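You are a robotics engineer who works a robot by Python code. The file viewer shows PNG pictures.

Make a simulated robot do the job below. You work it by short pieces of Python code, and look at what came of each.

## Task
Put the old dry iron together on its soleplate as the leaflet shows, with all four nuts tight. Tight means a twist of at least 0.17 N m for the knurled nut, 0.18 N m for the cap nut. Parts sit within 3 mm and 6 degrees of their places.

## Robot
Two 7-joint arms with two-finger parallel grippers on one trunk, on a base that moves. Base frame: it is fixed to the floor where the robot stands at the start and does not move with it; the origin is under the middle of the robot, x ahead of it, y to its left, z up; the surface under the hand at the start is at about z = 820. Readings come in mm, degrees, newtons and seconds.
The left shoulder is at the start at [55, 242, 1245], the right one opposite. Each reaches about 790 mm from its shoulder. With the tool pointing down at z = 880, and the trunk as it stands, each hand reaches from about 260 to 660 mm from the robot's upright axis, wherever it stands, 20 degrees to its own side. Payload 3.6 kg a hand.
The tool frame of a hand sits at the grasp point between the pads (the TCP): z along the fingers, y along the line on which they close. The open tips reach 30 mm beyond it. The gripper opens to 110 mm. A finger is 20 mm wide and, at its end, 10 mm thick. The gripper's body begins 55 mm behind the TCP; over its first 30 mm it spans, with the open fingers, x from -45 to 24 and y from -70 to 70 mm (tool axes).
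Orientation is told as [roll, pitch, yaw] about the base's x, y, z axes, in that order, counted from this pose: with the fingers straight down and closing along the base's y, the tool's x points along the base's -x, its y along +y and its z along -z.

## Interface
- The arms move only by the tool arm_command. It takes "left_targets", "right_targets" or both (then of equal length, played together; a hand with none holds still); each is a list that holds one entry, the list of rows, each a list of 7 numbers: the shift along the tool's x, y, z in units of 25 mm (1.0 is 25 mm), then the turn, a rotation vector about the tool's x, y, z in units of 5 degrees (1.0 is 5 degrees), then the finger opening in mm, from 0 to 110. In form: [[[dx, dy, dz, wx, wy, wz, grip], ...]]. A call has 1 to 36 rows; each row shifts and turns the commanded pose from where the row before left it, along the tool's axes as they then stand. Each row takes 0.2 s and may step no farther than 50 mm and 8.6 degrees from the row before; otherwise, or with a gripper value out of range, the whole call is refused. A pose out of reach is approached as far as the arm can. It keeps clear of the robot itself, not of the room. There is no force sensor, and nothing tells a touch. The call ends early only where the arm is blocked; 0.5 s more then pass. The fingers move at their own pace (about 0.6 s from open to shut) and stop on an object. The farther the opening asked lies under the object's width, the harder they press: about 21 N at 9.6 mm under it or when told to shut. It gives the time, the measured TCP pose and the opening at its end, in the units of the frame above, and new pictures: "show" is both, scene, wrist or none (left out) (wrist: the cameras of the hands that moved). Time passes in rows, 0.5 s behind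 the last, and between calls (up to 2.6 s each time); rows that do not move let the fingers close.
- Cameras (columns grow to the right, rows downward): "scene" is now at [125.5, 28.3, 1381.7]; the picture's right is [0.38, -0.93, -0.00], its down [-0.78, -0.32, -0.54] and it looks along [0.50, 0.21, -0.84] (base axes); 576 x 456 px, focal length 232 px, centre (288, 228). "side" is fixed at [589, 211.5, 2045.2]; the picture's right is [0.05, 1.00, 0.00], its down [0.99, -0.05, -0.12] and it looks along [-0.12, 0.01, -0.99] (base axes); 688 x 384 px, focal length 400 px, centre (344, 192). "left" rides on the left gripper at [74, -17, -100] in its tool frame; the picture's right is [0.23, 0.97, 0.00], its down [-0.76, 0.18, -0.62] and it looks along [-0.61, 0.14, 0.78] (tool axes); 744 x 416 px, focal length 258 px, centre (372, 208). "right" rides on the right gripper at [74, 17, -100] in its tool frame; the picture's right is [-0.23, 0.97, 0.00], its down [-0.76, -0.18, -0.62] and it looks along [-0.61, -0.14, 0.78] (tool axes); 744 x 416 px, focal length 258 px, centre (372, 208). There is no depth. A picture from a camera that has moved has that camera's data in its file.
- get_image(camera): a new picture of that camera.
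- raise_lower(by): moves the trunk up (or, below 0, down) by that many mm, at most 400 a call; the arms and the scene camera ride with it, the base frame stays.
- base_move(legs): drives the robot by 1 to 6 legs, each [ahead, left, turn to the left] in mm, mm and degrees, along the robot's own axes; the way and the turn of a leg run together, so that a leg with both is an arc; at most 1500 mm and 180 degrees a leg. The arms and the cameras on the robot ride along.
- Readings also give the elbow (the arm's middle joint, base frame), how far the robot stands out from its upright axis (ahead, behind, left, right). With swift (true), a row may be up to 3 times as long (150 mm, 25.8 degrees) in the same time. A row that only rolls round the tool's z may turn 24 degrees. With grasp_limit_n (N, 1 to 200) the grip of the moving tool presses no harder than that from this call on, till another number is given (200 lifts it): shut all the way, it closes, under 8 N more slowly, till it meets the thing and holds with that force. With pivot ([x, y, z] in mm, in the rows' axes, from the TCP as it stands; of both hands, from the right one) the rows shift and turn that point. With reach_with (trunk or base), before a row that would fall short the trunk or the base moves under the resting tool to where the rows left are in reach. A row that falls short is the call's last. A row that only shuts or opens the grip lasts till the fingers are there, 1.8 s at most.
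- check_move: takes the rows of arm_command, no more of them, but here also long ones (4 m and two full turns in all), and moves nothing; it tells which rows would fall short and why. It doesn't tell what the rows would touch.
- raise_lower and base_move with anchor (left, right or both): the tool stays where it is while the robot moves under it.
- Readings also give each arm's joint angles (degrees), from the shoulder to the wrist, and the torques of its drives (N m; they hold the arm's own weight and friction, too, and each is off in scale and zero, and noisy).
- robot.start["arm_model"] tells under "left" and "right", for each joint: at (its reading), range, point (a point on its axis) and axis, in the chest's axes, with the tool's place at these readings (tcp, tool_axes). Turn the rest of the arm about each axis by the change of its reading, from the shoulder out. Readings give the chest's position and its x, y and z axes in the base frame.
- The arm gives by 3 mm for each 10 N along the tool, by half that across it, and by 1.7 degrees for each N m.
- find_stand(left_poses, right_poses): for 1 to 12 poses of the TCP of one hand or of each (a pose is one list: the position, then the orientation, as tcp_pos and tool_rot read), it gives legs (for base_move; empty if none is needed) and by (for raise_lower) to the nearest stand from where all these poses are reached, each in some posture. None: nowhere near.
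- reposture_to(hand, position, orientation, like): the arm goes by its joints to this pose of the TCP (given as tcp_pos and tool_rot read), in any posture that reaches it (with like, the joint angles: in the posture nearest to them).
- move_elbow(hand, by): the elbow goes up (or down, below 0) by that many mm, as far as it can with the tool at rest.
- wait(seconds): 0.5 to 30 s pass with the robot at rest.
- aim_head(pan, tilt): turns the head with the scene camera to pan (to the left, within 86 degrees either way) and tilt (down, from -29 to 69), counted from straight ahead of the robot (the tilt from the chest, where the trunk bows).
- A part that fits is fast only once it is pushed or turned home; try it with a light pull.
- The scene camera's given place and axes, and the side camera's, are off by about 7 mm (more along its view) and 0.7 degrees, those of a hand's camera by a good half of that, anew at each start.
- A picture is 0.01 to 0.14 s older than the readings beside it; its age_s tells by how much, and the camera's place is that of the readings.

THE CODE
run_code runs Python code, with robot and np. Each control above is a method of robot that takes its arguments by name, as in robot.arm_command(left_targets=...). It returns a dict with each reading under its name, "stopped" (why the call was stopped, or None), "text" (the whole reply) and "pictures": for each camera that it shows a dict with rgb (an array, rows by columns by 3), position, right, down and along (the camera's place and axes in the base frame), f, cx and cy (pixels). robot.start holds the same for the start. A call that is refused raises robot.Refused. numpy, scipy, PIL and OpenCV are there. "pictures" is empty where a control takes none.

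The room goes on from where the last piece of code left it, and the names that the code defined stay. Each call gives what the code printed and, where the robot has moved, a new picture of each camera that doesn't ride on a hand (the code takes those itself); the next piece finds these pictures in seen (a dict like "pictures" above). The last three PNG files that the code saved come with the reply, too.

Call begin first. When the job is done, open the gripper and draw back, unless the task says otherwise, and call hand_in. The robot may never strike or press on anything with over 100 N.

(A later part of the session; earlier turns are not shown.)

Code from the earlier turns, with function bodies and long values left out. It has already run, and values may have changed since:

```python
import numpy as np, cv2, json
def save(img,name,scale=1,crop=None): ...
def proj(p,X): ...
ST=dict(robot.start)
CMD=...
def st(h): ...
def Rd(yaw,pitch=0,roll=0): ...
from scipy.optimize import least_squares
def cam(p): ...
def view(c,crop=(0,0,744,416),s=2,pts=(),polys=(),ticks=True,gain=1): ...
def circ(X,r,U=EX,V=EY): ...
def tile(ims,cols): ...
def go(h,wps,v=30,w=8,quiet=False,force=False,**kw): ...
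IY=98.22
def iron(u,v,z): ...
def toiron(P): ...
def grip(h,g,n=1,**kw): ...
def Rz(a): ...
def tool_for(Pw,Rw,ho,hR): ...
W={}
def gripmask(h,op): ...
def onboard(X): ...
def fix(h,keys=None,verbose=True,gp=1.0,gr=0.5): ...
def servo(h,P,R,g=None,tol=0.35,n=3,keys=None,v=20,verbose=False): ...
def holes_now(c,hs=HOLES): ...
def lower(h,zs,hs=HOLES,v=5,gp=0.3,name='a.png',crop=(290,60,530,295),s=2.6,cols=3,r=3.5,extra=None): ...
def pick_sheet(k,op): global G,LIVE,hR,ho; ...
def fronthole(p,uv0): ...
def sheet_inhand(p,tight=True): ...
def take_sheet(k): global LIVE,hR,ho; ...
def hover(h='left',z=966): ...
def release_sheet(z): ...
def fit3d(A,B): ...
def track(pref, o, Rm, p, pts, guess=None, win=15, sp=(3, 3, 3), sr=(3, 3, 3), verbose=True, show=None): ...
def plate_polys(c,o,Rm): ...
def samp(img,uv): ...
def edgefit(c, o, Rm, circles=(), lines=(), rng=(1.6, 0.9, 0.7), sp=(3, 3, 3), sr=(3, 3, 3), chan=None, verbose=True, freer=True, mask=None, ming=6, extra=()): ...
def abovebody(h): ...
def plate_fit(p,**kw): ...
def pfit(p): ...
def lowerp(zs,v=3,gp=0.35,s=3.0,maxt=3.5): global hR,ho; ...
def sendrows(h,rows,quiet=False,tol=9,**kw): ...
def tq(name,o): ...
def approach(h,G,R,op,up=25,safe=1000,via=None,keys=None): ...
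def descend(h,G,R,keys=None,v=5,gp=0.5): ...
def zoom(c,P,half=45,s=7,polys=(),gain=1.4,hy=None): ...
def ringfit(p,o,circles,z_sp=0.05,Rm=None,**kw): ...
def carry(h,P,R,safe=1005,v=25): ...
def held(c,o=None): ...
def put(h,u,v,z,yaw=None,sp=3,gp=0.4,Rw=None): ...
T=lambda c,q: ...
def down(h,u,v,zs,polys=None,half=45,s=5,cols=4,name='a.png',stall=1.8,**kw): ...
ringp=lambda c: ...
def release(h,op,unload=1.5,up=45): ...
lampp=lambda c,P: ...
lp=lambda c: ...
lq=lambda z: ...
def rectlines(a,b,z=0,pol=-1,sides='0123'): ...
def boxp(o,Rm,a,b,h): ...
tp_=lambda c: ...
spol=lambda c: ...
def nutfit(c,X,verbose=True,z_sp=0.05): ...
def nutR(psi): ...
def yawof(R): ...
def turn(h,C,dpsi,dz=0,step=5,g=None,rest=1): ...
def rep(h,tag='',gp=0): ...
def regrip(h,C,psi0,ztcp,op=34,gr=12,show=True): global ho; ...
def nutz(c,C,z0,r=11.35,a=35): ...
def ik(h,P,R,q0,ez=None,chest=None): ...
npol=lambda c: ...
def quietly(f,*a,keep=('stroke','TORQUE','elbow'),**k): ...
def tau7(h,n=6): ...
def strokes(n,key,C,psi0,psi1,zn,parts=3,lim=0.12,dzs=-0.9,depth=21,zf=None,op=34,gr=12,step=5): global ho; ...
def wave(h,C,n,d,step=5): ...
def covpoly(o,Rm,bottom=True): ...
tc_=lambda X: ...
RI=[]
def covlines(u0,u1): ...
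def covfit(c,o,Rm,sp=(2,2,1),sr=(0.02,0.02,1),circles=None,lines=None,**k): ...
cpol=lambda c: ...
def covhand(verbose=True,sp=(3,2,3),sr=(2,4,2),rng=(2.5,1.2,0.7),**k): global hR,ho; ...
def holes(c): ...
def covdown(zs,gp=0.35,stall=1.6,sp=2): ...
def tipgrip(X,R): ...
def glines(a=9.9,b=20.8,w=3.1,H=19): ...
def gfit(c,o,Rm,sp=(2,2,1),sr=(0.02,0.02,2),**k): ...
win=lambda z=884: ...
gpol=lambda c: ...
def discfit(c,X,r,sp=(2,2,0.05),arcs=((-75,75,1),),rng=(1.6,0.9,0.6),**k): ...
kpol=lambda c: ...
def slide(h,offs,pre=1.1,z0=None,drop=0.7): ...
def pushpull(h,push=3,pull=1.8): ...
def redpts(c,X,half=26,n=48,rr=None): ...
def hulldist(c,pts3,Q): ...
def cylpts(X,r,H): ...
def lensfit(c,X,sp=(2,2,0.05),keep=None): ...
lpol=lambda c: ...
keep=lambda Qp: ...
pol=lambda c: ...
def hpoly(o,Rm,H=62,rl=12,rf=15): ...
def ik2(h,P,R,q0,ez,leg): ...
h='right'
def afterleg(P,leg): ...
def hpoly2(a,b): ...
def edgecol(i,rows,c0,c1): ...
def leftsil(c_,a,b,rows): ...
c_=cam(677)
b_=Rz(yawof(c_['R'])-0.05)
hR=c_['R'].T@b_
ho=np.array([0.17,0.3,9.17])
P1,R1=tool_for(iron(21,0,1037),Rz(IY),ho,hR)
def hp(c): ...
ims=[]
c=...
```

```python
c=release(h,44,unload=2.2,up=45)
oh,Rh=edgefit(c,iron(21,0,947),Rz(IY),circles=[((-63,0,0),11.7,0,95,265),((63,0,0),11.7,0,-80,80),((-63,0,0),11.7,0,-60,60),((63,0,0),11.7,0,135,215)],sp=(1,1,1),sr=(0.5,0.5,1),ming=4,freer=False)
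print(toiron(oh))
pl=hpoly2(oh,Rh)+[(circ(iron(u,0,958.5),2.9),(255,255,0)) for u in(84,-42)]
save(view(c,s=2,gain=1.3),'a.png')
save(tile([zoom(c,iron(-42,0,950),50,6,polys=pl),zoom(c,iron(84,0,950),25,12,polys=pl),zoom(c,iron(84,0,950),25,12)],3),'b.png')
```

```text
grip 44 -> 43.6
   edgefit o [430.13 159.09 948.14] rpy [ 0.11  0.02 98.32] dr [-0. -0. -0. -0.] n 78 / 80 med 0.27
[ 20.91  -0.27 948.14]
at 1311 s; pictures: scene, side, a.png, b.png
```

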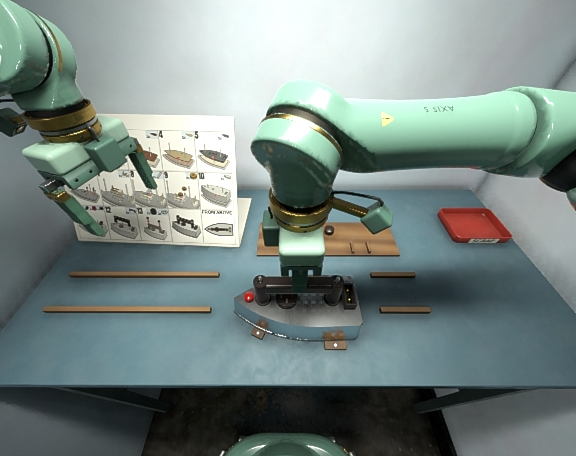

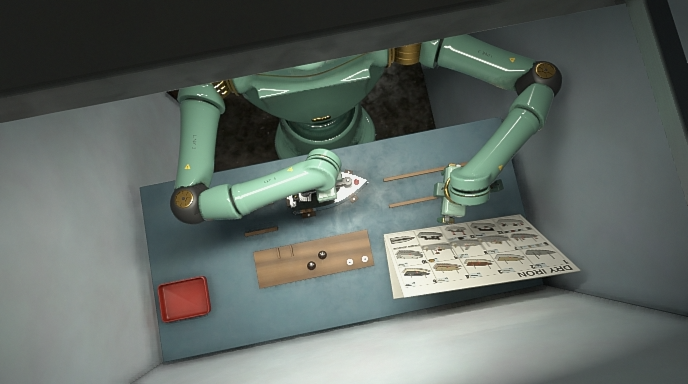

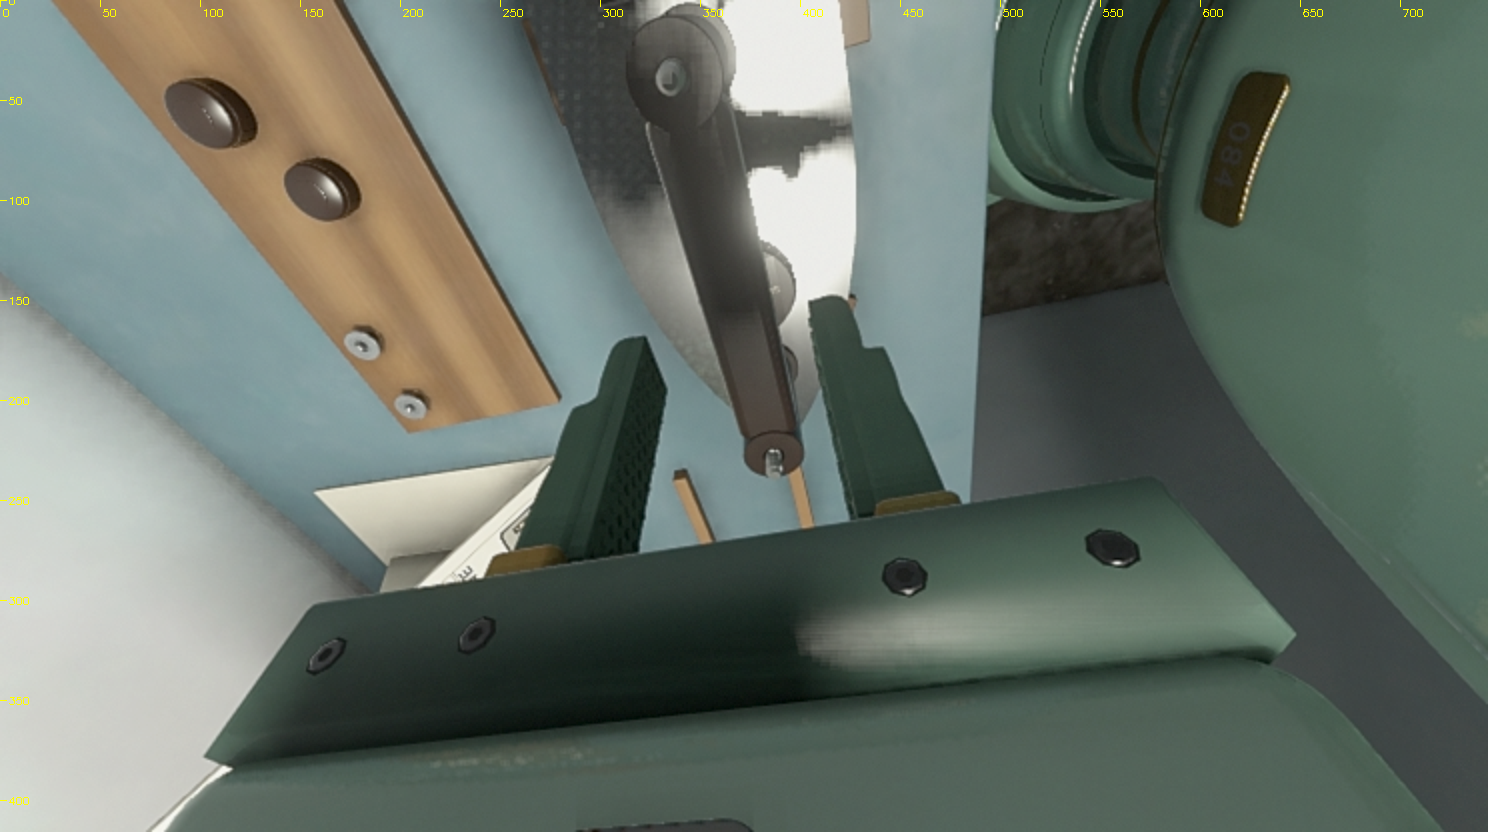

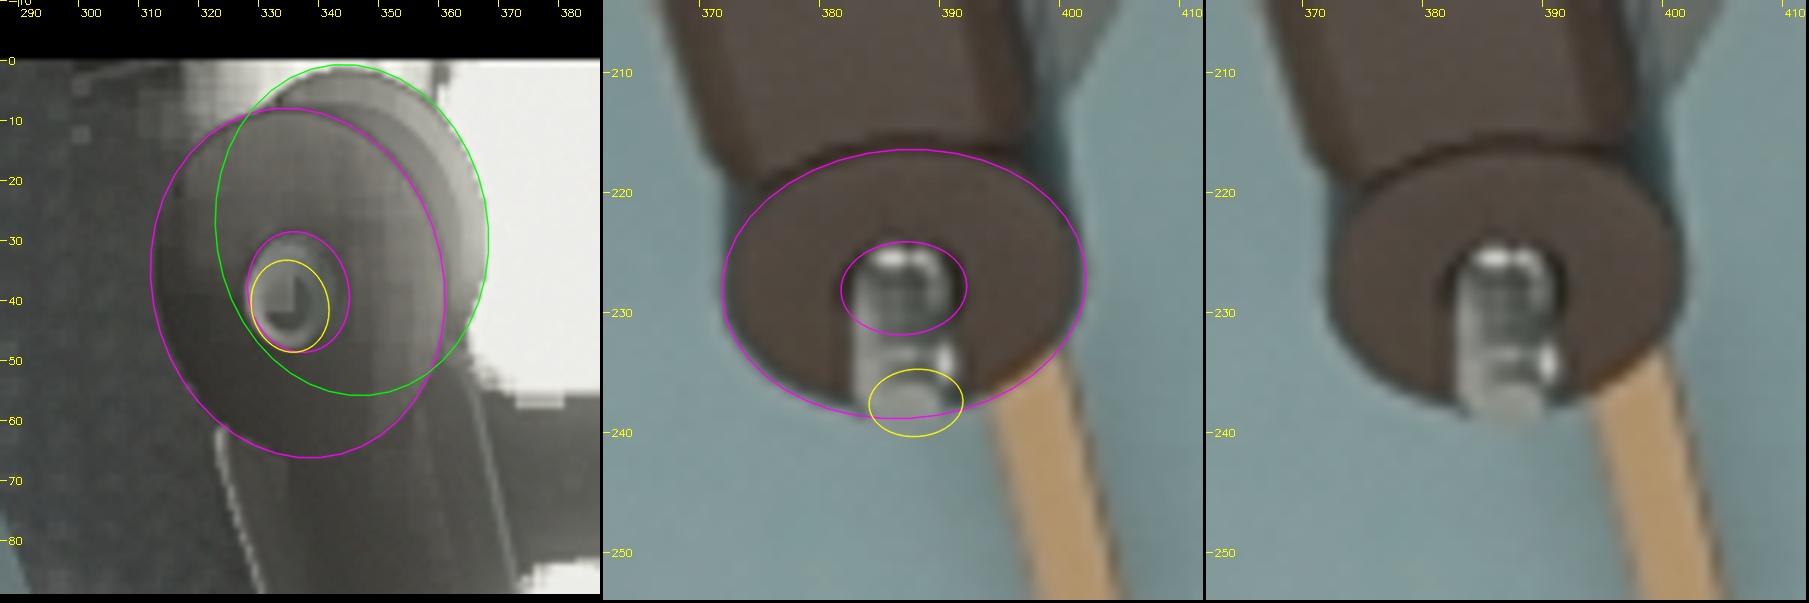

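```python
REFS=[]
t=CMD[h][0]
go(h,[([t[0],t[1],1030],None,44,15),([560,170,1030],Rd(120),44,25),([640,150,960],Rd(120),44,20),([640,140,915],Rd(120),44,10),(None,None,44)],quiet=True)
c=fix(h); st(h); ca=c
save(view(c,s=2,gain=1.3),'a.png')
```

```text
  pic 701 feats ['S1', 'S4'] 0 corr [ 0.86 -0.57  0.6  -0.02  0.01 -0.  ] med 0.12 | tool [640.73 141.01 914.95] [  0.18   0.2  119.92] vs cmd [ 0.73  1.01 -0.05]
right t1315.2 pos [639.1 141.1 913.8] rot [  0.2   0.1 120. ] open 43.6 | err [-1.63  0.09 -1.15] [-0.05  0.1   0.04] | q [ 102   14  -99   71 -116   99   94]
at 1315 s; pictures: scene, side, a.png
```

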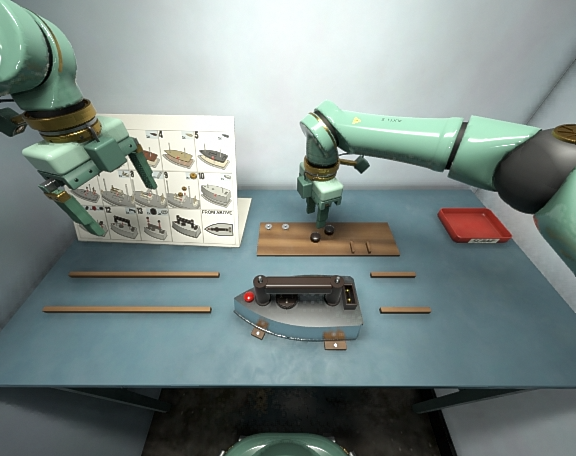

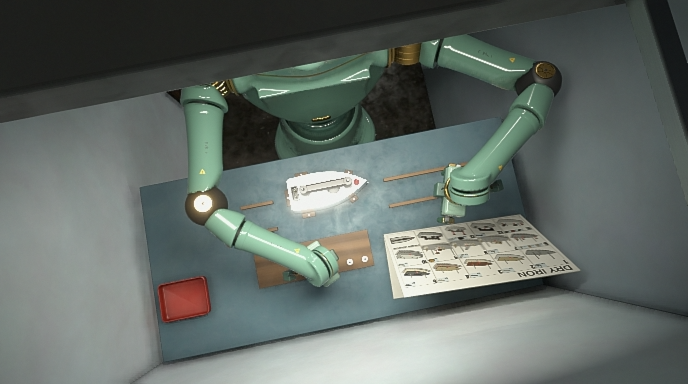

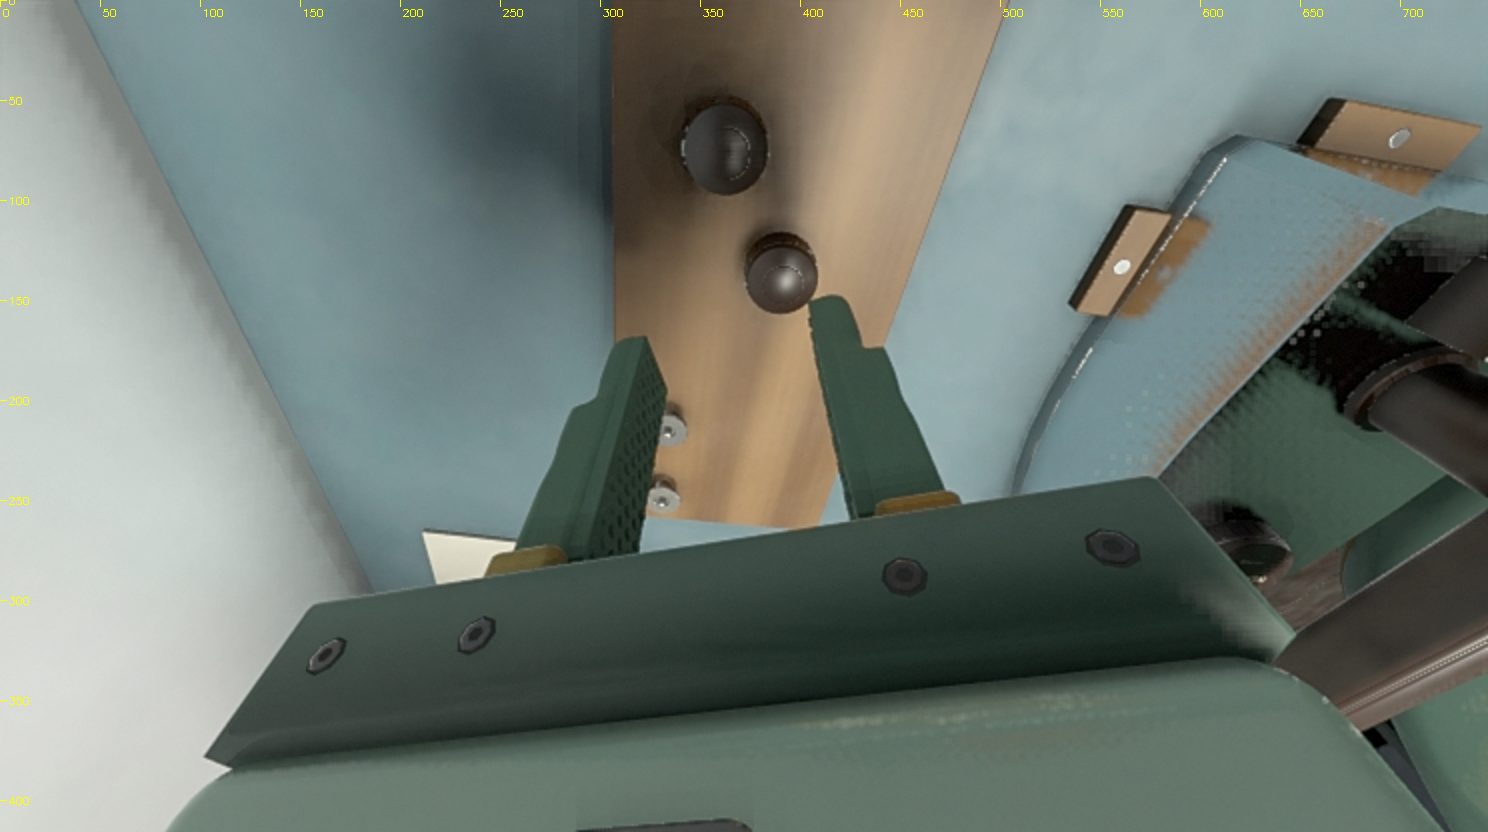

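```python
go(h,[([648,180,890],Rd(110),44,10),(None,None,44)],quiet=True); cb=fix(h)
go(h,[([649,235,885],Rd(110),44,10),(None,None,44)],quiet=True); cc=fix(h)
go(h,[([600,200,885],Rd(170),44,10),(None,None,44)],quiet=True); cd=fix(h); st(h)
ims=[]
for c_ in (cb,cc,cd):
    for k in ('W1','W2'):
        ims.append(zoom(c_,W[k],25,6.6,polys=[circ(W[k],9)],gain=1.2))
save(tile(ims,6),'a.png')
save(view(cd,s=2,gain=1.3),'b.png')
print(W['W1'],W['W2'],[k for k in W])
```

```text
pic 702 feats ['S4'] 0 corr [ 0.09 -0.42 -0.08 -0.   -0.    0.  ] med 0.01 | tool [647.11 178.89 889.36] [ -0.21   0.07 110.17] vs cmd [-0.89 -1.11 -0.64]
  pic 703 feats ['S3'] 0 corr [-0.11 -0.65 -0.1  -0.   -0.    0.01] med 0.01 | tool [648.43 235.43 885.54] [ -0.04   0.11 110.17] vs cmd [-0.57  0.43  0.54]
  pic 704 feats [] 0 corr [0. 0. 0. 0. 0. 0.] med None | tool [601.06 200.72 884.08] [ -0.05   0.05 170.01] vs cmd [ 1.06  0.72 -0.92]
right t1320.9 pos [600.8 201.  884.5] rot [ -0.1   0.  170. ] open 43.6 | err [-0.26  0.28  0.42] [ 0.08  0.01 -0.  ] | q [ 101    6 -103   71 -113   93   55] 
[648.55 216.51 838.82] [643.06 261.28 837.63] ['N1', 'N2', 'K1', 'K2', 'W1', 'W2', 'SA', 'SB', 'L', 'Lb', 'Ta', 'Tb', 'Tc', 'Td', 'Ta0', 'Tp1', 'Tp2', 'He', 'Hf', 'Hg', 'Hh', 'Hs', 'Bc']
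at 1321 s; pictures: scene, side, a.png, b.png
```

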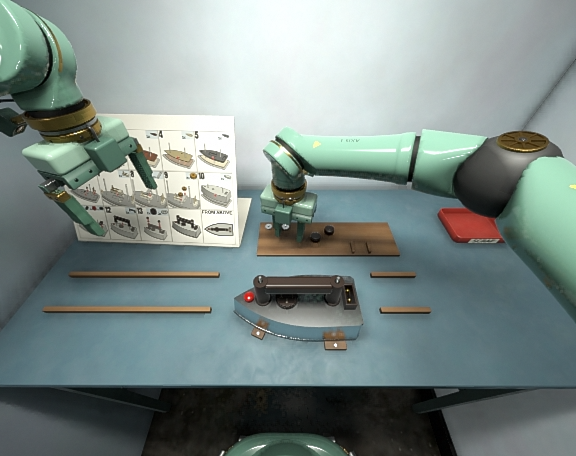

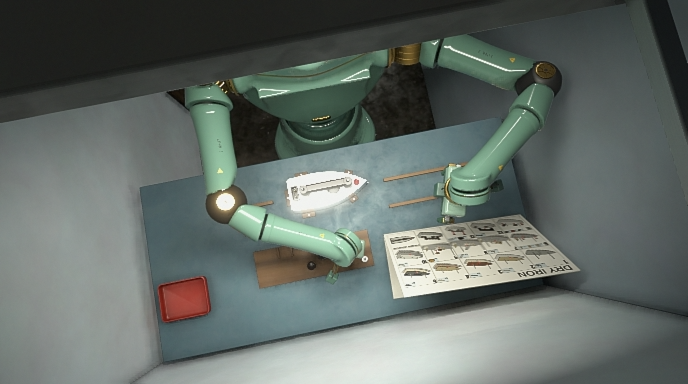

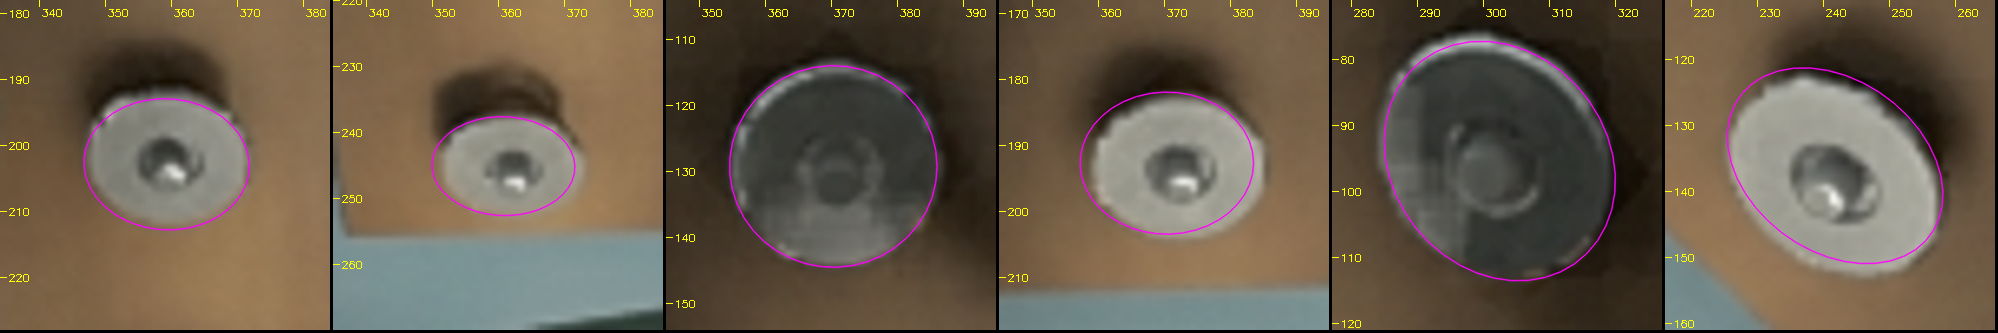

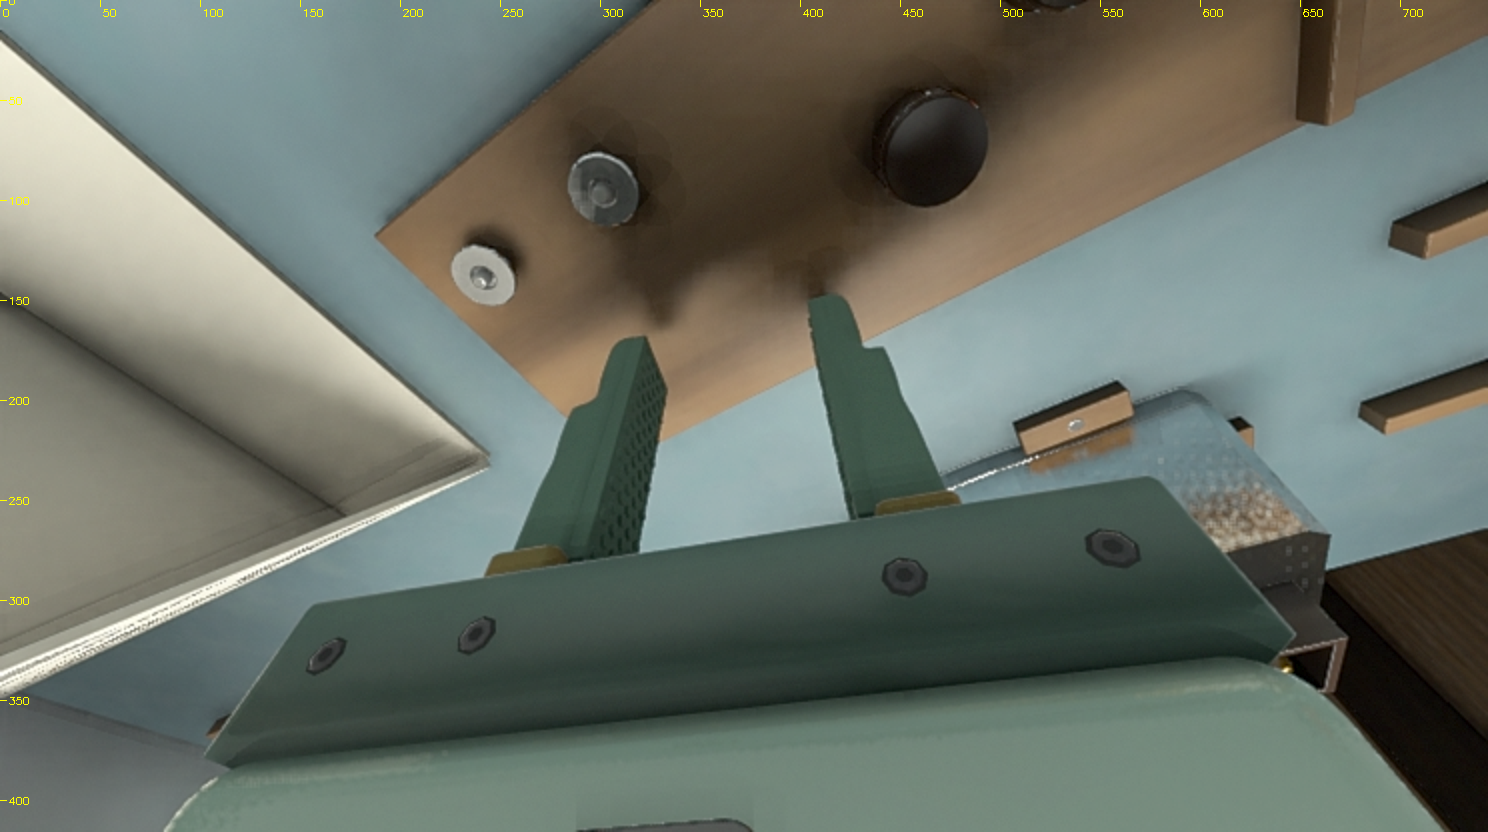

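```python
def rayfit(cs,X,r,arcs,name='',z0=None):
    # per-view disc fit at fixed z, then intersect the rays
    obs=[]
    for c_ in cs:
        v=(X-c_['position'])[:2]; Rm=Rz(np.degrees(np.arctan2(v[1],v[0])))
        a=edgefit(c_,X,Rm,circles=[((0,0,0),r,p,a0,a1) for a0,a1,p in arcs],sp=(2,2,0.02),sr=(0.001,)*3,ming=3,verbose=True)[0]; obs.append((c_,proj(c_,a)))
    s=least_squares(lambda P:np.concatenate([proj(c_,P)-u for c_,u in obs]),X); print(name,s.x,np.abs(s.fun).max()); return s.x
W1=rayfit([cb,cc,cd],np.array([648.55,216.51,838.8]),8.9,[(-100,100,0)],'W1')
W2=rayfit([cb,cc,cd],np.array([642.1,261.3,838.3]),8.9,[(-100,100,-1)],'W2')
ims=[]
for c_ in (cb,cc,cd):
    for X in (W1,W2):
        ims.append(zoom(c_,X,22,13,polys=[circ(X,8.9),circ(X,3.5),(circ(X-[0,0,2],8.9),(0,255,0))],gain=1.2))
save(tile(ims,3),'a.png')
```

```text
edgefit o [648.45 216.07 838.8 ] rpy [ 0.   -0.   92.86] dr [-0.37] n 20 / 20 med 0.09
   edgefit o [648.37 216.25 838.8 ] rpy [-0.    0.   97.29] dr [0.2] n 20 / 20 med 0.159
   edgefit o [648.89 216.73 838.8 ] rpy [  0.     0.   114.54] dr [0.16] n 19 / 20 med 0.15
W1 [648.47 217.2  837.03] 0.38177110652713964
   edgefit o [641.79 260.84 838.3 ] rpy [-0.    0.   94.38] dr [-0.08] n 20 / 20 med 0.054
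   edgefit o [641.78 261.35 838.3 ] rpy [ 0.    0.   97.69] dr [-0.05] n 20 / 20 med 0.111
   edgefit o [642.13 261.98 838.3 ] rpy [  0.    -0.   106.95] dr [-0.21] n 20 / 20 med 0.087
W2 [641.58 263.59 835.58] 0.3757864603466601
at 1321 s; pictures: a.png
```

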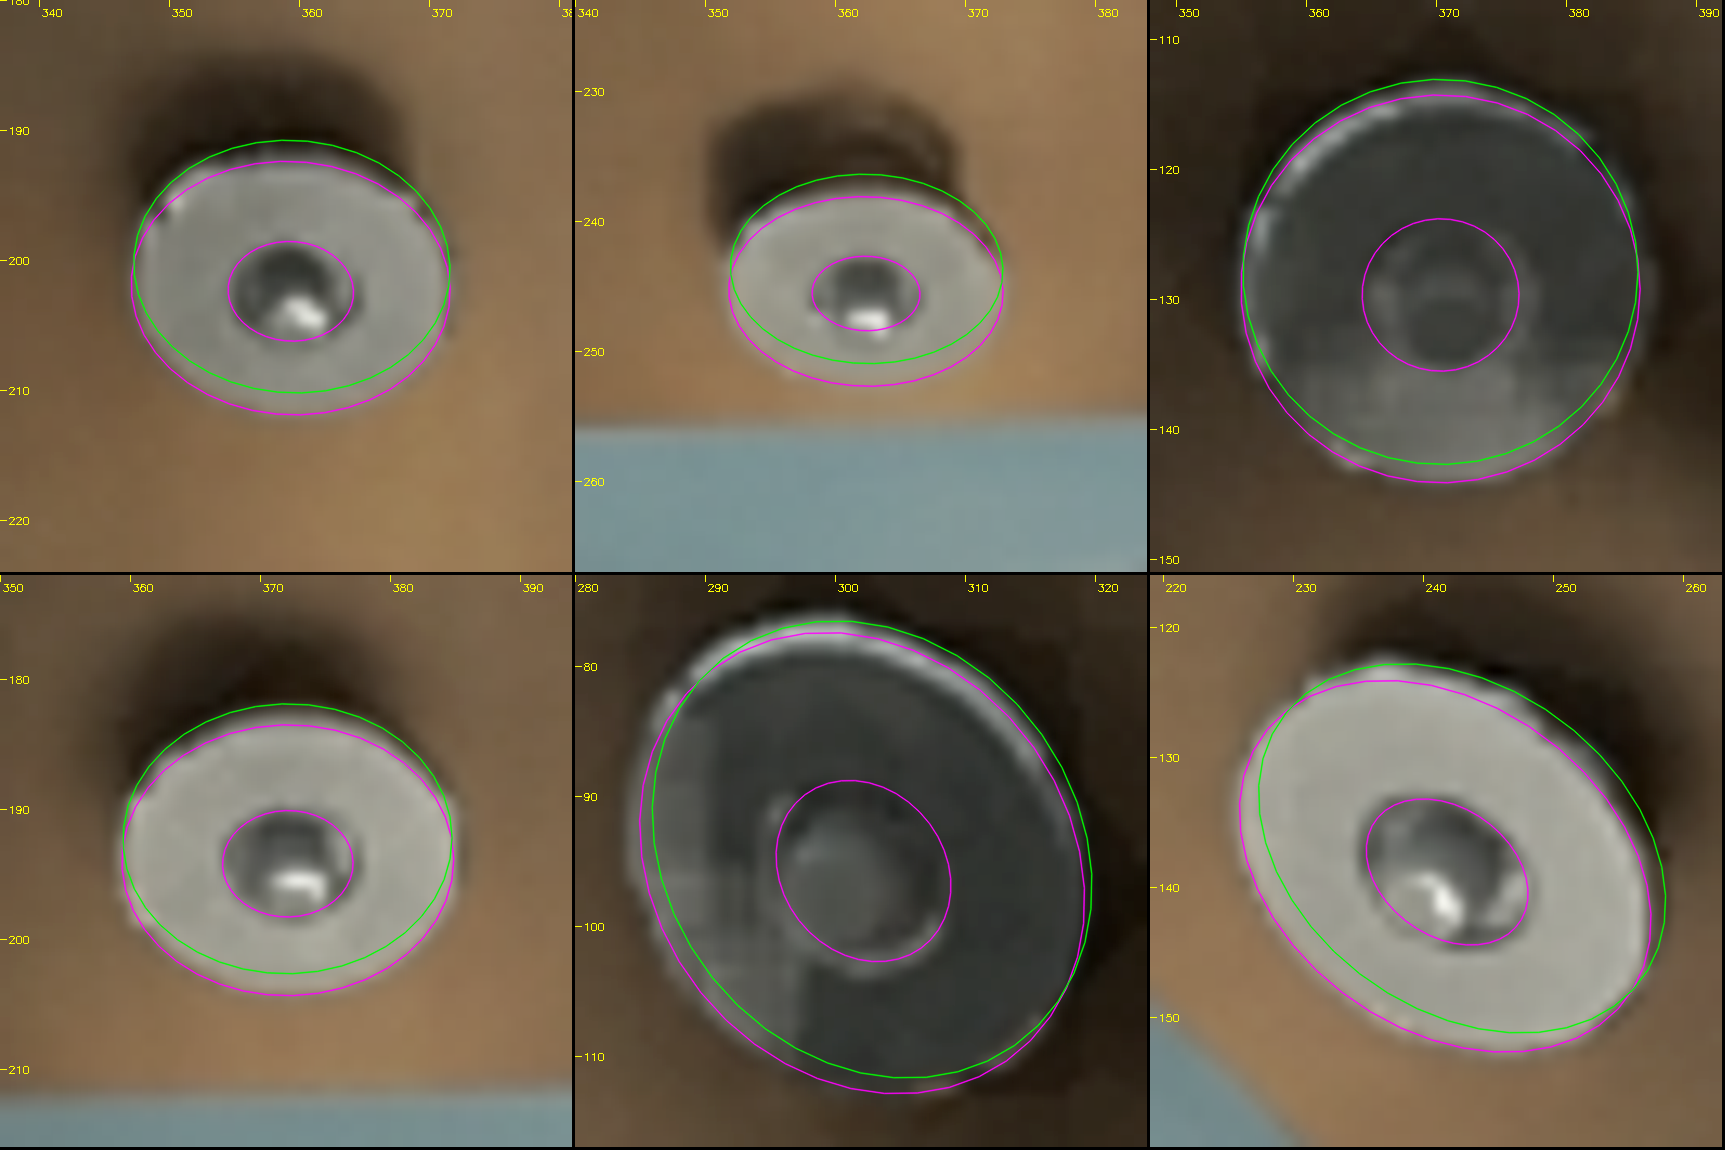

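```python
W1=rayfit([cb,cc,cd,cam(699),cam(700),cam(675),cam(676)],np.array([648.5,216.5,838.0]),8.9,[(-100,100,0)],'W1')
W2=rayfit([cb,cc,cd,cam(699),cam(700)],np.array([641.9,261.6,838.0]),8.9,[(-100,100,-1)],'W2')
ims=[]
for c_,X in ((cam(699),W1),(cam(699),W2),(cam(676),W1),(cam(675),W1)):
    ims.append(zoom(c_,X,22,11,polys=[circ(X,8.9),(circ(np.r_[X[:2],828.5],6),(0,255,0))],gain=1.2))
save(tile(ims,4),'a.png')
```

```text
edgefit o [648.42 216.69 838.  ] rpy [ 0.   -0.   92.89] dr [-0.33] n 20 / 20 med 0.09
   edgefit o [648.32 216.59 838.  ] rpy [-0.    0.   97.34] dr [0.23] n 20 / 20 med 0.168
   edgefit o [648.77 217.   838.  ] rpy [ -0.     0.   114.59] dr [0.2] n 19 / 20 med 0.153
   edgefit o [649.16 217.01 838.  ] rpy [-0.   -0.   30.32] dr [-0.08] n 20 / 20 med 0.108
   edgefit o [649.2  216.98 838.  ] rpy [ 0.    0.   30.07] dr [-0.03] n 20 / 20 med 0.056999999999999995
   edgefit o [647.74 217.34 838.  ] rpy [ -0.    -0.   139.37] dr [-0.45] n 15 / 20 med 0.15
   edgefit o [648.43 217.74 838.  ] rpy [  0.     0.   139.62] dr [0.34] n 19 / 20 med 0.156
W1 [648.63 216.72 838.45] 0.6678033893097108
   edgefit o [641.77 261.16 838.  ] rpy [-0.    0.   94.45] dr [-0.06] n 20 / 20 med 0.051000000000000004
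   edgefit o [641.75 261.57 838.  ] rpy [ 0.    0.   97.78] dr [-0.03] n 20 / 20 med 0.108
   edgefit o [642.07 262.18 838.  ] rpy [  0.    -0.   107.01] dr [-0.2] n 20 / 20 med 0.087
   edgefit o [642.78 261.36 838.  ] rpy [ 0.   -0.   38.91] dr [-0.12] n 20 / 20 med 0.105
   edgefit o [642.72 261.29 838.  ] rpy [-0.    0.   38.74] dr [0.03] n 20 / 20 med 0.11699999999999999
W2 [642.09 261.26 838.61] 0.836176471960755
at 1321 s; pictures: a.png
```

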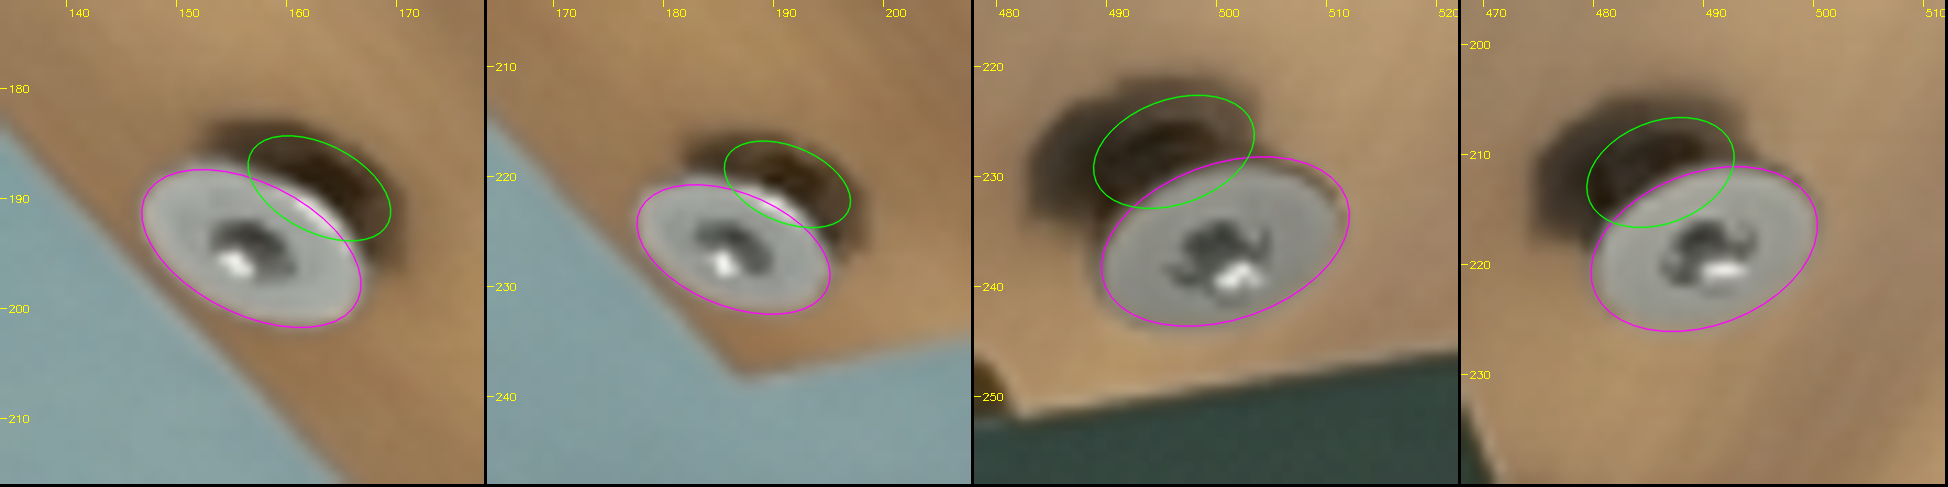

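```python
def wfit(c,X,r=8.95,verbose=True,full=False):
    v=(X-c['position'])[:2]; Rm=Rz(np.degrees(np.arctan2(v[1],v[0])))
    return edgefit(c,X,Rm,circles=[((0,0,0),r,0,-70,70),((0,0,-1.5),r,0,130,230)],sp=(2,2,0.02),sr=(0.001,)*3,ming=3,verbose=verbose,freer=False)[0]
def overw(X,yaw,op=32):
    R=Rd(yaw); G=tipgrip([X[0],X[1],833.5],R)
    go(h,[(np.r_[CMD[h][0][:2],max(CMD[h][0][2],G[2]+25)],None,op,10),(G+[0,0,25],R,op,15),(G+[0,0,12],R,op,6),(None,None,op)],quiet=True)
    c=fix(h,gp=0.8); X1=wfit(c,X); i1=zoom(c,X1,45,7,polys=[circ(X1,8.95)])
    G=tipgrip([X1[0],X1[1],833.5],R)
    c=descend(h,G,R,v=3); X2=wfit(c,X1); print('   in tool',c['R'].T@(X2-c['t']))
    i2=zoom(c,X2,45,7,polys=[circ(X2,8.95)]); save(tile([i1,i2],2),'a.png'); return c,X2
c,X=overw(W1,130); st(h)
```

```text
pic 705 feats ['S4'] 0 corr [-0.01 -0.51  0.14 -0.    0.    0.  ] med 0.01 | tool [649.16 216.32 875.35] [ -0.1    0.01 129.87] vs cmd [ 0.52 -0.4  -0.15]
   edgefit o [649.4  217.45 838.44] rpy [  0.     0.   115.43] dr [-0. -0.] n 40 / 40 med 0.321
  pic 706 feats [] 0 corr [0. 0. 0. 0. 0. 0.] med None | tool [648.31 216.33 864.71] [ -0.02  -0.01 129.91] vs cmd [-1.09 -1.12  1.21]
   edgefit o [648.37 217.39 838.44] rpy [ -0.     0.   114.27] dr [-0. -0.] n 40 / 40 med 0.237
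   in tool [-0.77 -0.71 26.27]
right t1324.5 pos [647.6 215.9 864.7] rot [  0.    0.  129.9] open 31.6 | err [-1.26 -0.99  0.59] [-0.01  0.   -0.07] | q [  96   -3 -101   48 -115   94   81]
at 1325 s; pictures: scene, side, a.png
```

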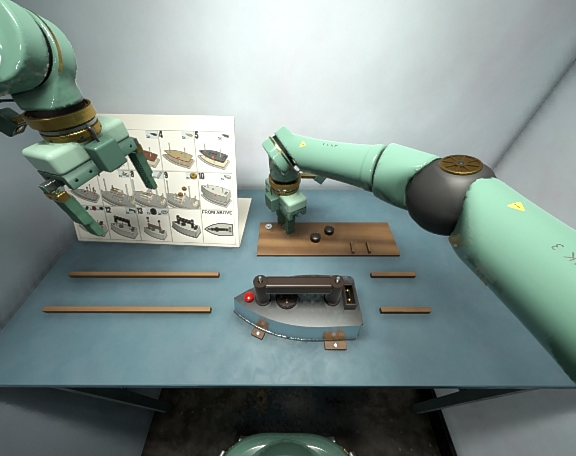

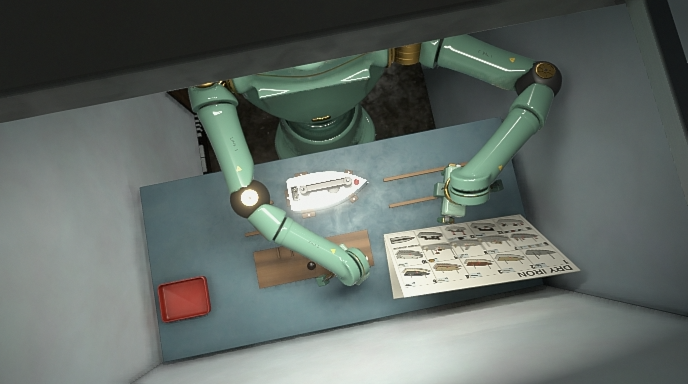

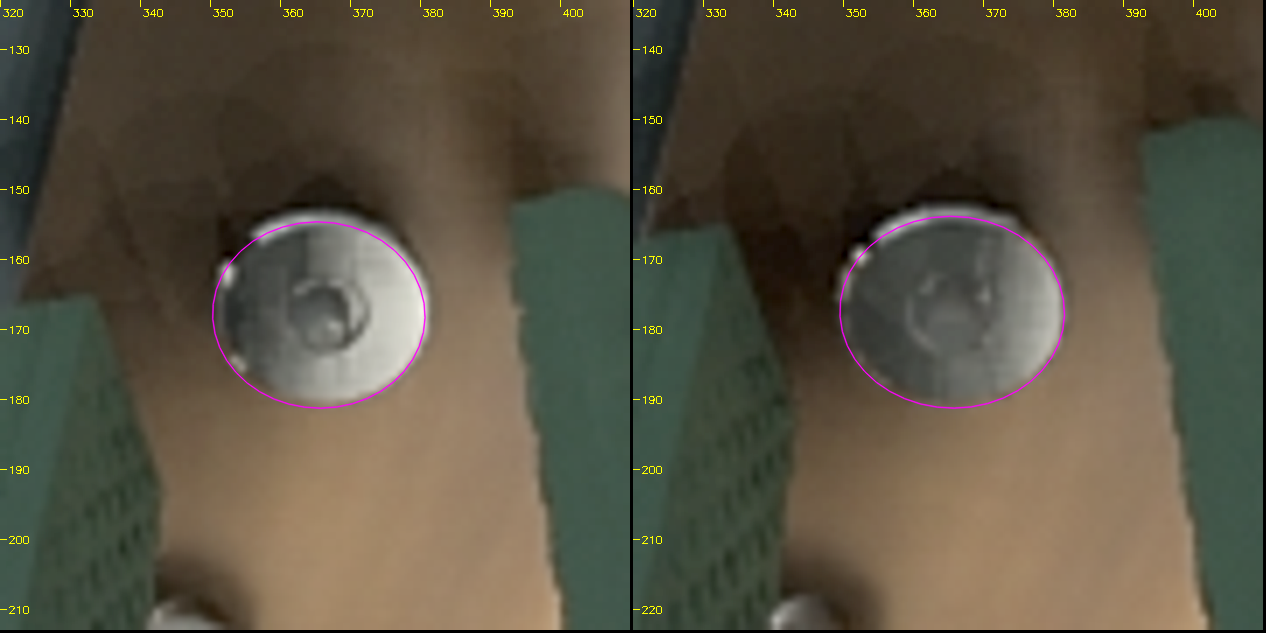

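```python
def nudge(c,X,target,g=0.9):
    d=c['R']@(c['R'].T@(X-c['t'])-np.array(target,float))
    go(h,[(CMD[h][0]+g*d,None,None,2),(None,None,None)],quiet=True); return fix(h,gp=0,gr=0,verbose=False)
# servo on the measured error only
CMD[h][0]=CMD[h][0]
c=nudge(c,X,(0,0.2,25.3),g=0.6); X=wfit(c,X); print('in tool',c['R'].T@(X-c['t']))
```

```text
edgefit o [648.27 216.81 838.44] rpy [ -0.     0.   114.38] dr [-0. -0.] n 40 / 40 med 0.276
in tool [ 0.15 -0.79 24.81]
at 1325 s; pictures: scene, side
```

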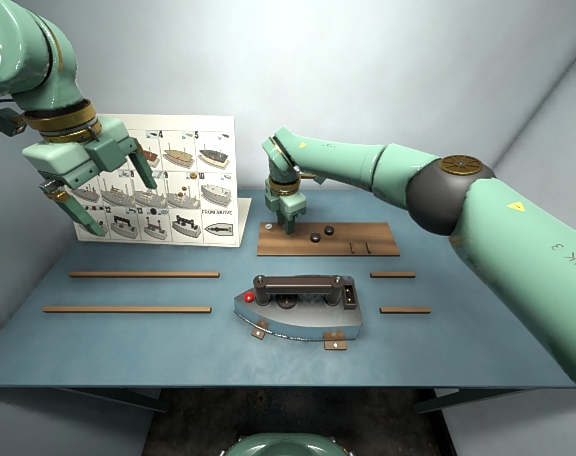

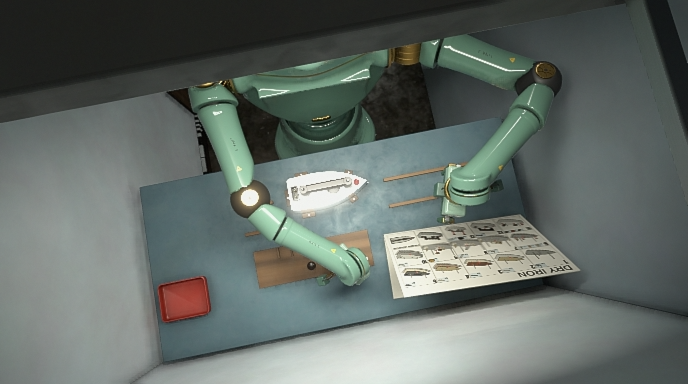

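```python
c=nudge(c,X,(0.15,0.2,24.9),g=0.7); X=wfit(c,X); print('in tool',c['R'].T@(X-c['t']))
grip(h,22,1); grip(h,11,3); c1=fix(h,gp=0,gr=0,verbose=False); X1=wfit(c1,X); ho=c1['R'].T@(X1-c1['t']); print('ho',ho)
t=CMD[h][0]
go(h,[(t+[0,0,6],None,None,1.5),(t+[0,0,20],None,None,5),(None,None,None)],quiet=True); c2=fix(h,gp=0,gr=0,verbose=False)
X2=wfit(c2,c2['t']+c2['R']@ho); print('ho',c2['R'].T@(X2-c2['t']),ST[h+'_opening'])
save(tile([zoom(c1,X1,35,9,polys=[circ(X1,8.95)]),zoom(c2,X2,35,9,polys=[circ(X2,8.95)]),zoom(c2,X2,35,9)],3),'a.png')
```

```text
edgefit o [648.53 217.04 838.44] rpy [ -0.     0.   115.96] dr [-0. -0.] n 38 / 40 med 0.357
in tool [ 0.48  0.56 25.42]
   grip 22 -> 21.4
   grip 11 -> 16.8
   edgefit o [648.79 218.88 838.44] rpy [ -0.     0.   115.96] dr [-0. -0.] n 40 / 40 med 0.3
ho [ 0.34 -0.29 25.42]
   edgefit o [650.28 217.57 858.74] rpy [ -0.     0.   115.08] dr [-0. -0.] n 40 / 40 med 0.363
ho [-0.07  0.06 25.42] 16.8
at 1329 s; pictures: scene, side, a.png
```

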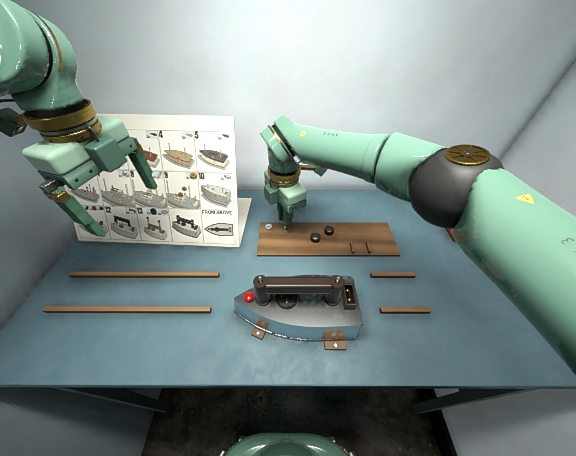

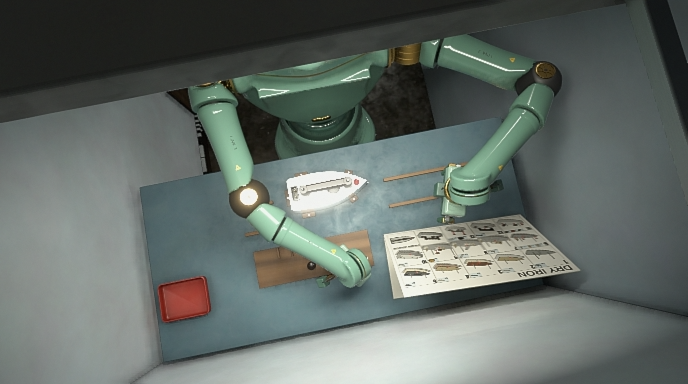

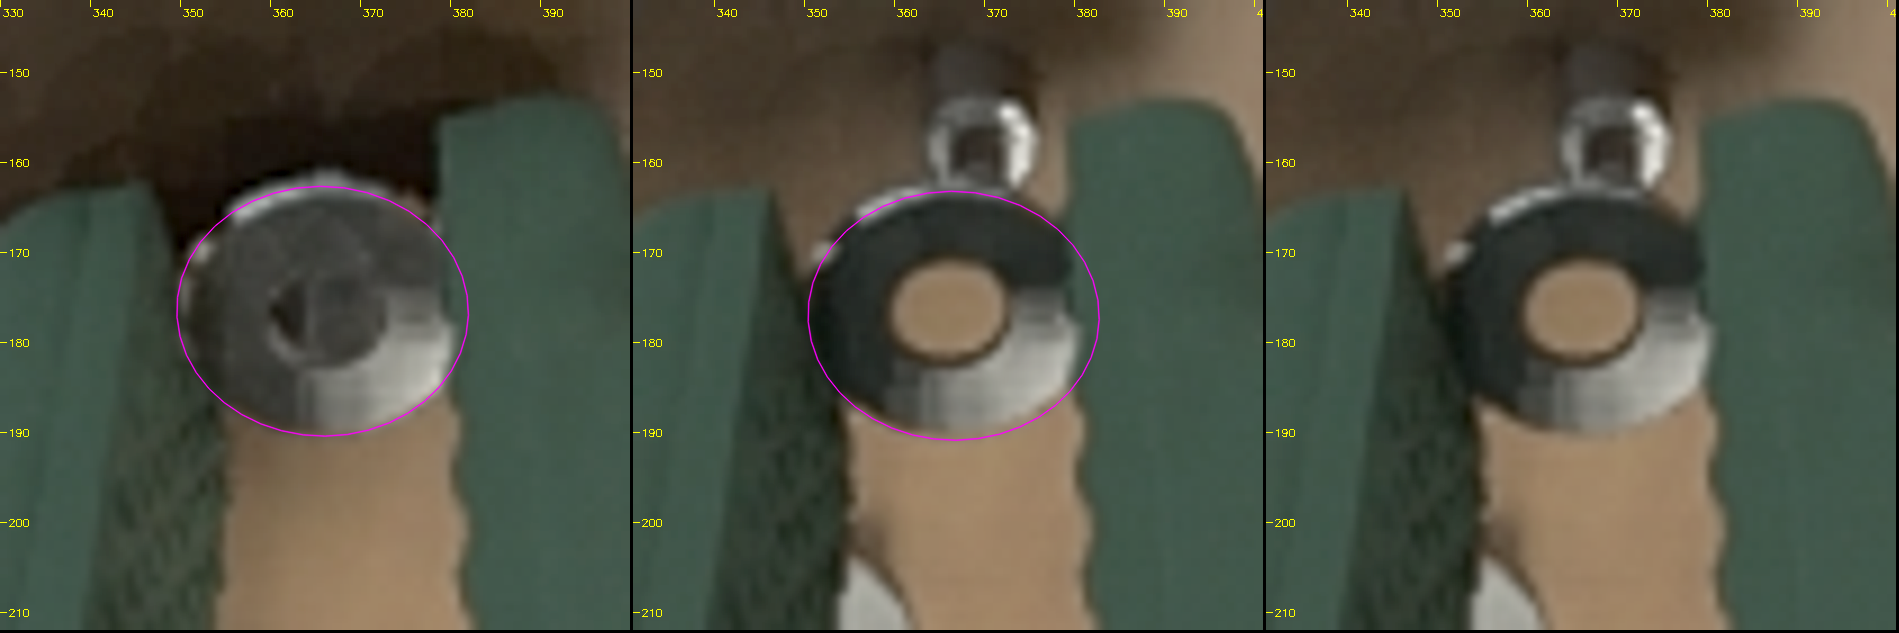

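```python
Xh=edgefit(c2,X2-[0,0,0.7],Rz(0),circles=[((0,0,0),3.7,-1)],sp=(2,2,0.02),sr=(0.001,)*3)[0]; ho=c2['R'].T@(Xh-c2['t']); print(ho)
YW=188.2; hR=Rd(YW).T@Rz(YW)
P1,R1=tool_for(iron(84,0,975),Rz(YW),ho,hR)
t=CMD[h][0]
go(h,[([t[0],t[1],930],None,None,15),([600,t[1],1015],Rd(150),None,20),([P1[0],P1[1],1015],R1,None,20),(P1,R1,None,6),(None,None,None)],quiet=True)
c=fix(h,gp=0.8); st(h)
def sp_(c,u): 
    X=c['t']+c['R']@ho
    return [circ(X,8.95),circ(X,3.7),(circ(iron(u,0,958.5),2.1),(255,255,0)),(circ(iron(u,0,947.7),11.7),(0,255,0))]
save(view(c,s=2,polys=sp_(c,84),gain=1.3),'a.png'); save(tile([zoom(c,iron(84,0,960),40,9,polys=sp_(c,84)),zoom(c,iron(84,0,960),40,9)],2),'b.png')
```

```text
edgefit o [650.73 217.44 858.04] rpy [ 0. -0.  0.] dr [-0.33] n 24 / 24 med 0.096
[ 0.32 -0.21 26.12]
  pic 711 feats ['S3'] 0 corr [ 0.88  0.2  -0.05  0.   -0.01 -0.  ] med 0.02 | tool [ 420.81  220.73 1002.28] [  -0.09   -0.01 -171.91] vs cmd [ 0.26 -0.51  1.16]
right t1333.8 pos [ 419.5  220.3 1002.4] rot [  -0.1    0.  -171.9] open 16.8 | err [-1.26 -0.53  0.35] [ 0.05  0.   -0.05] | q [ 114    7  -92  107 -110  103   67]
at 1334 s; pictures: scene, side, a.png, b.png
```

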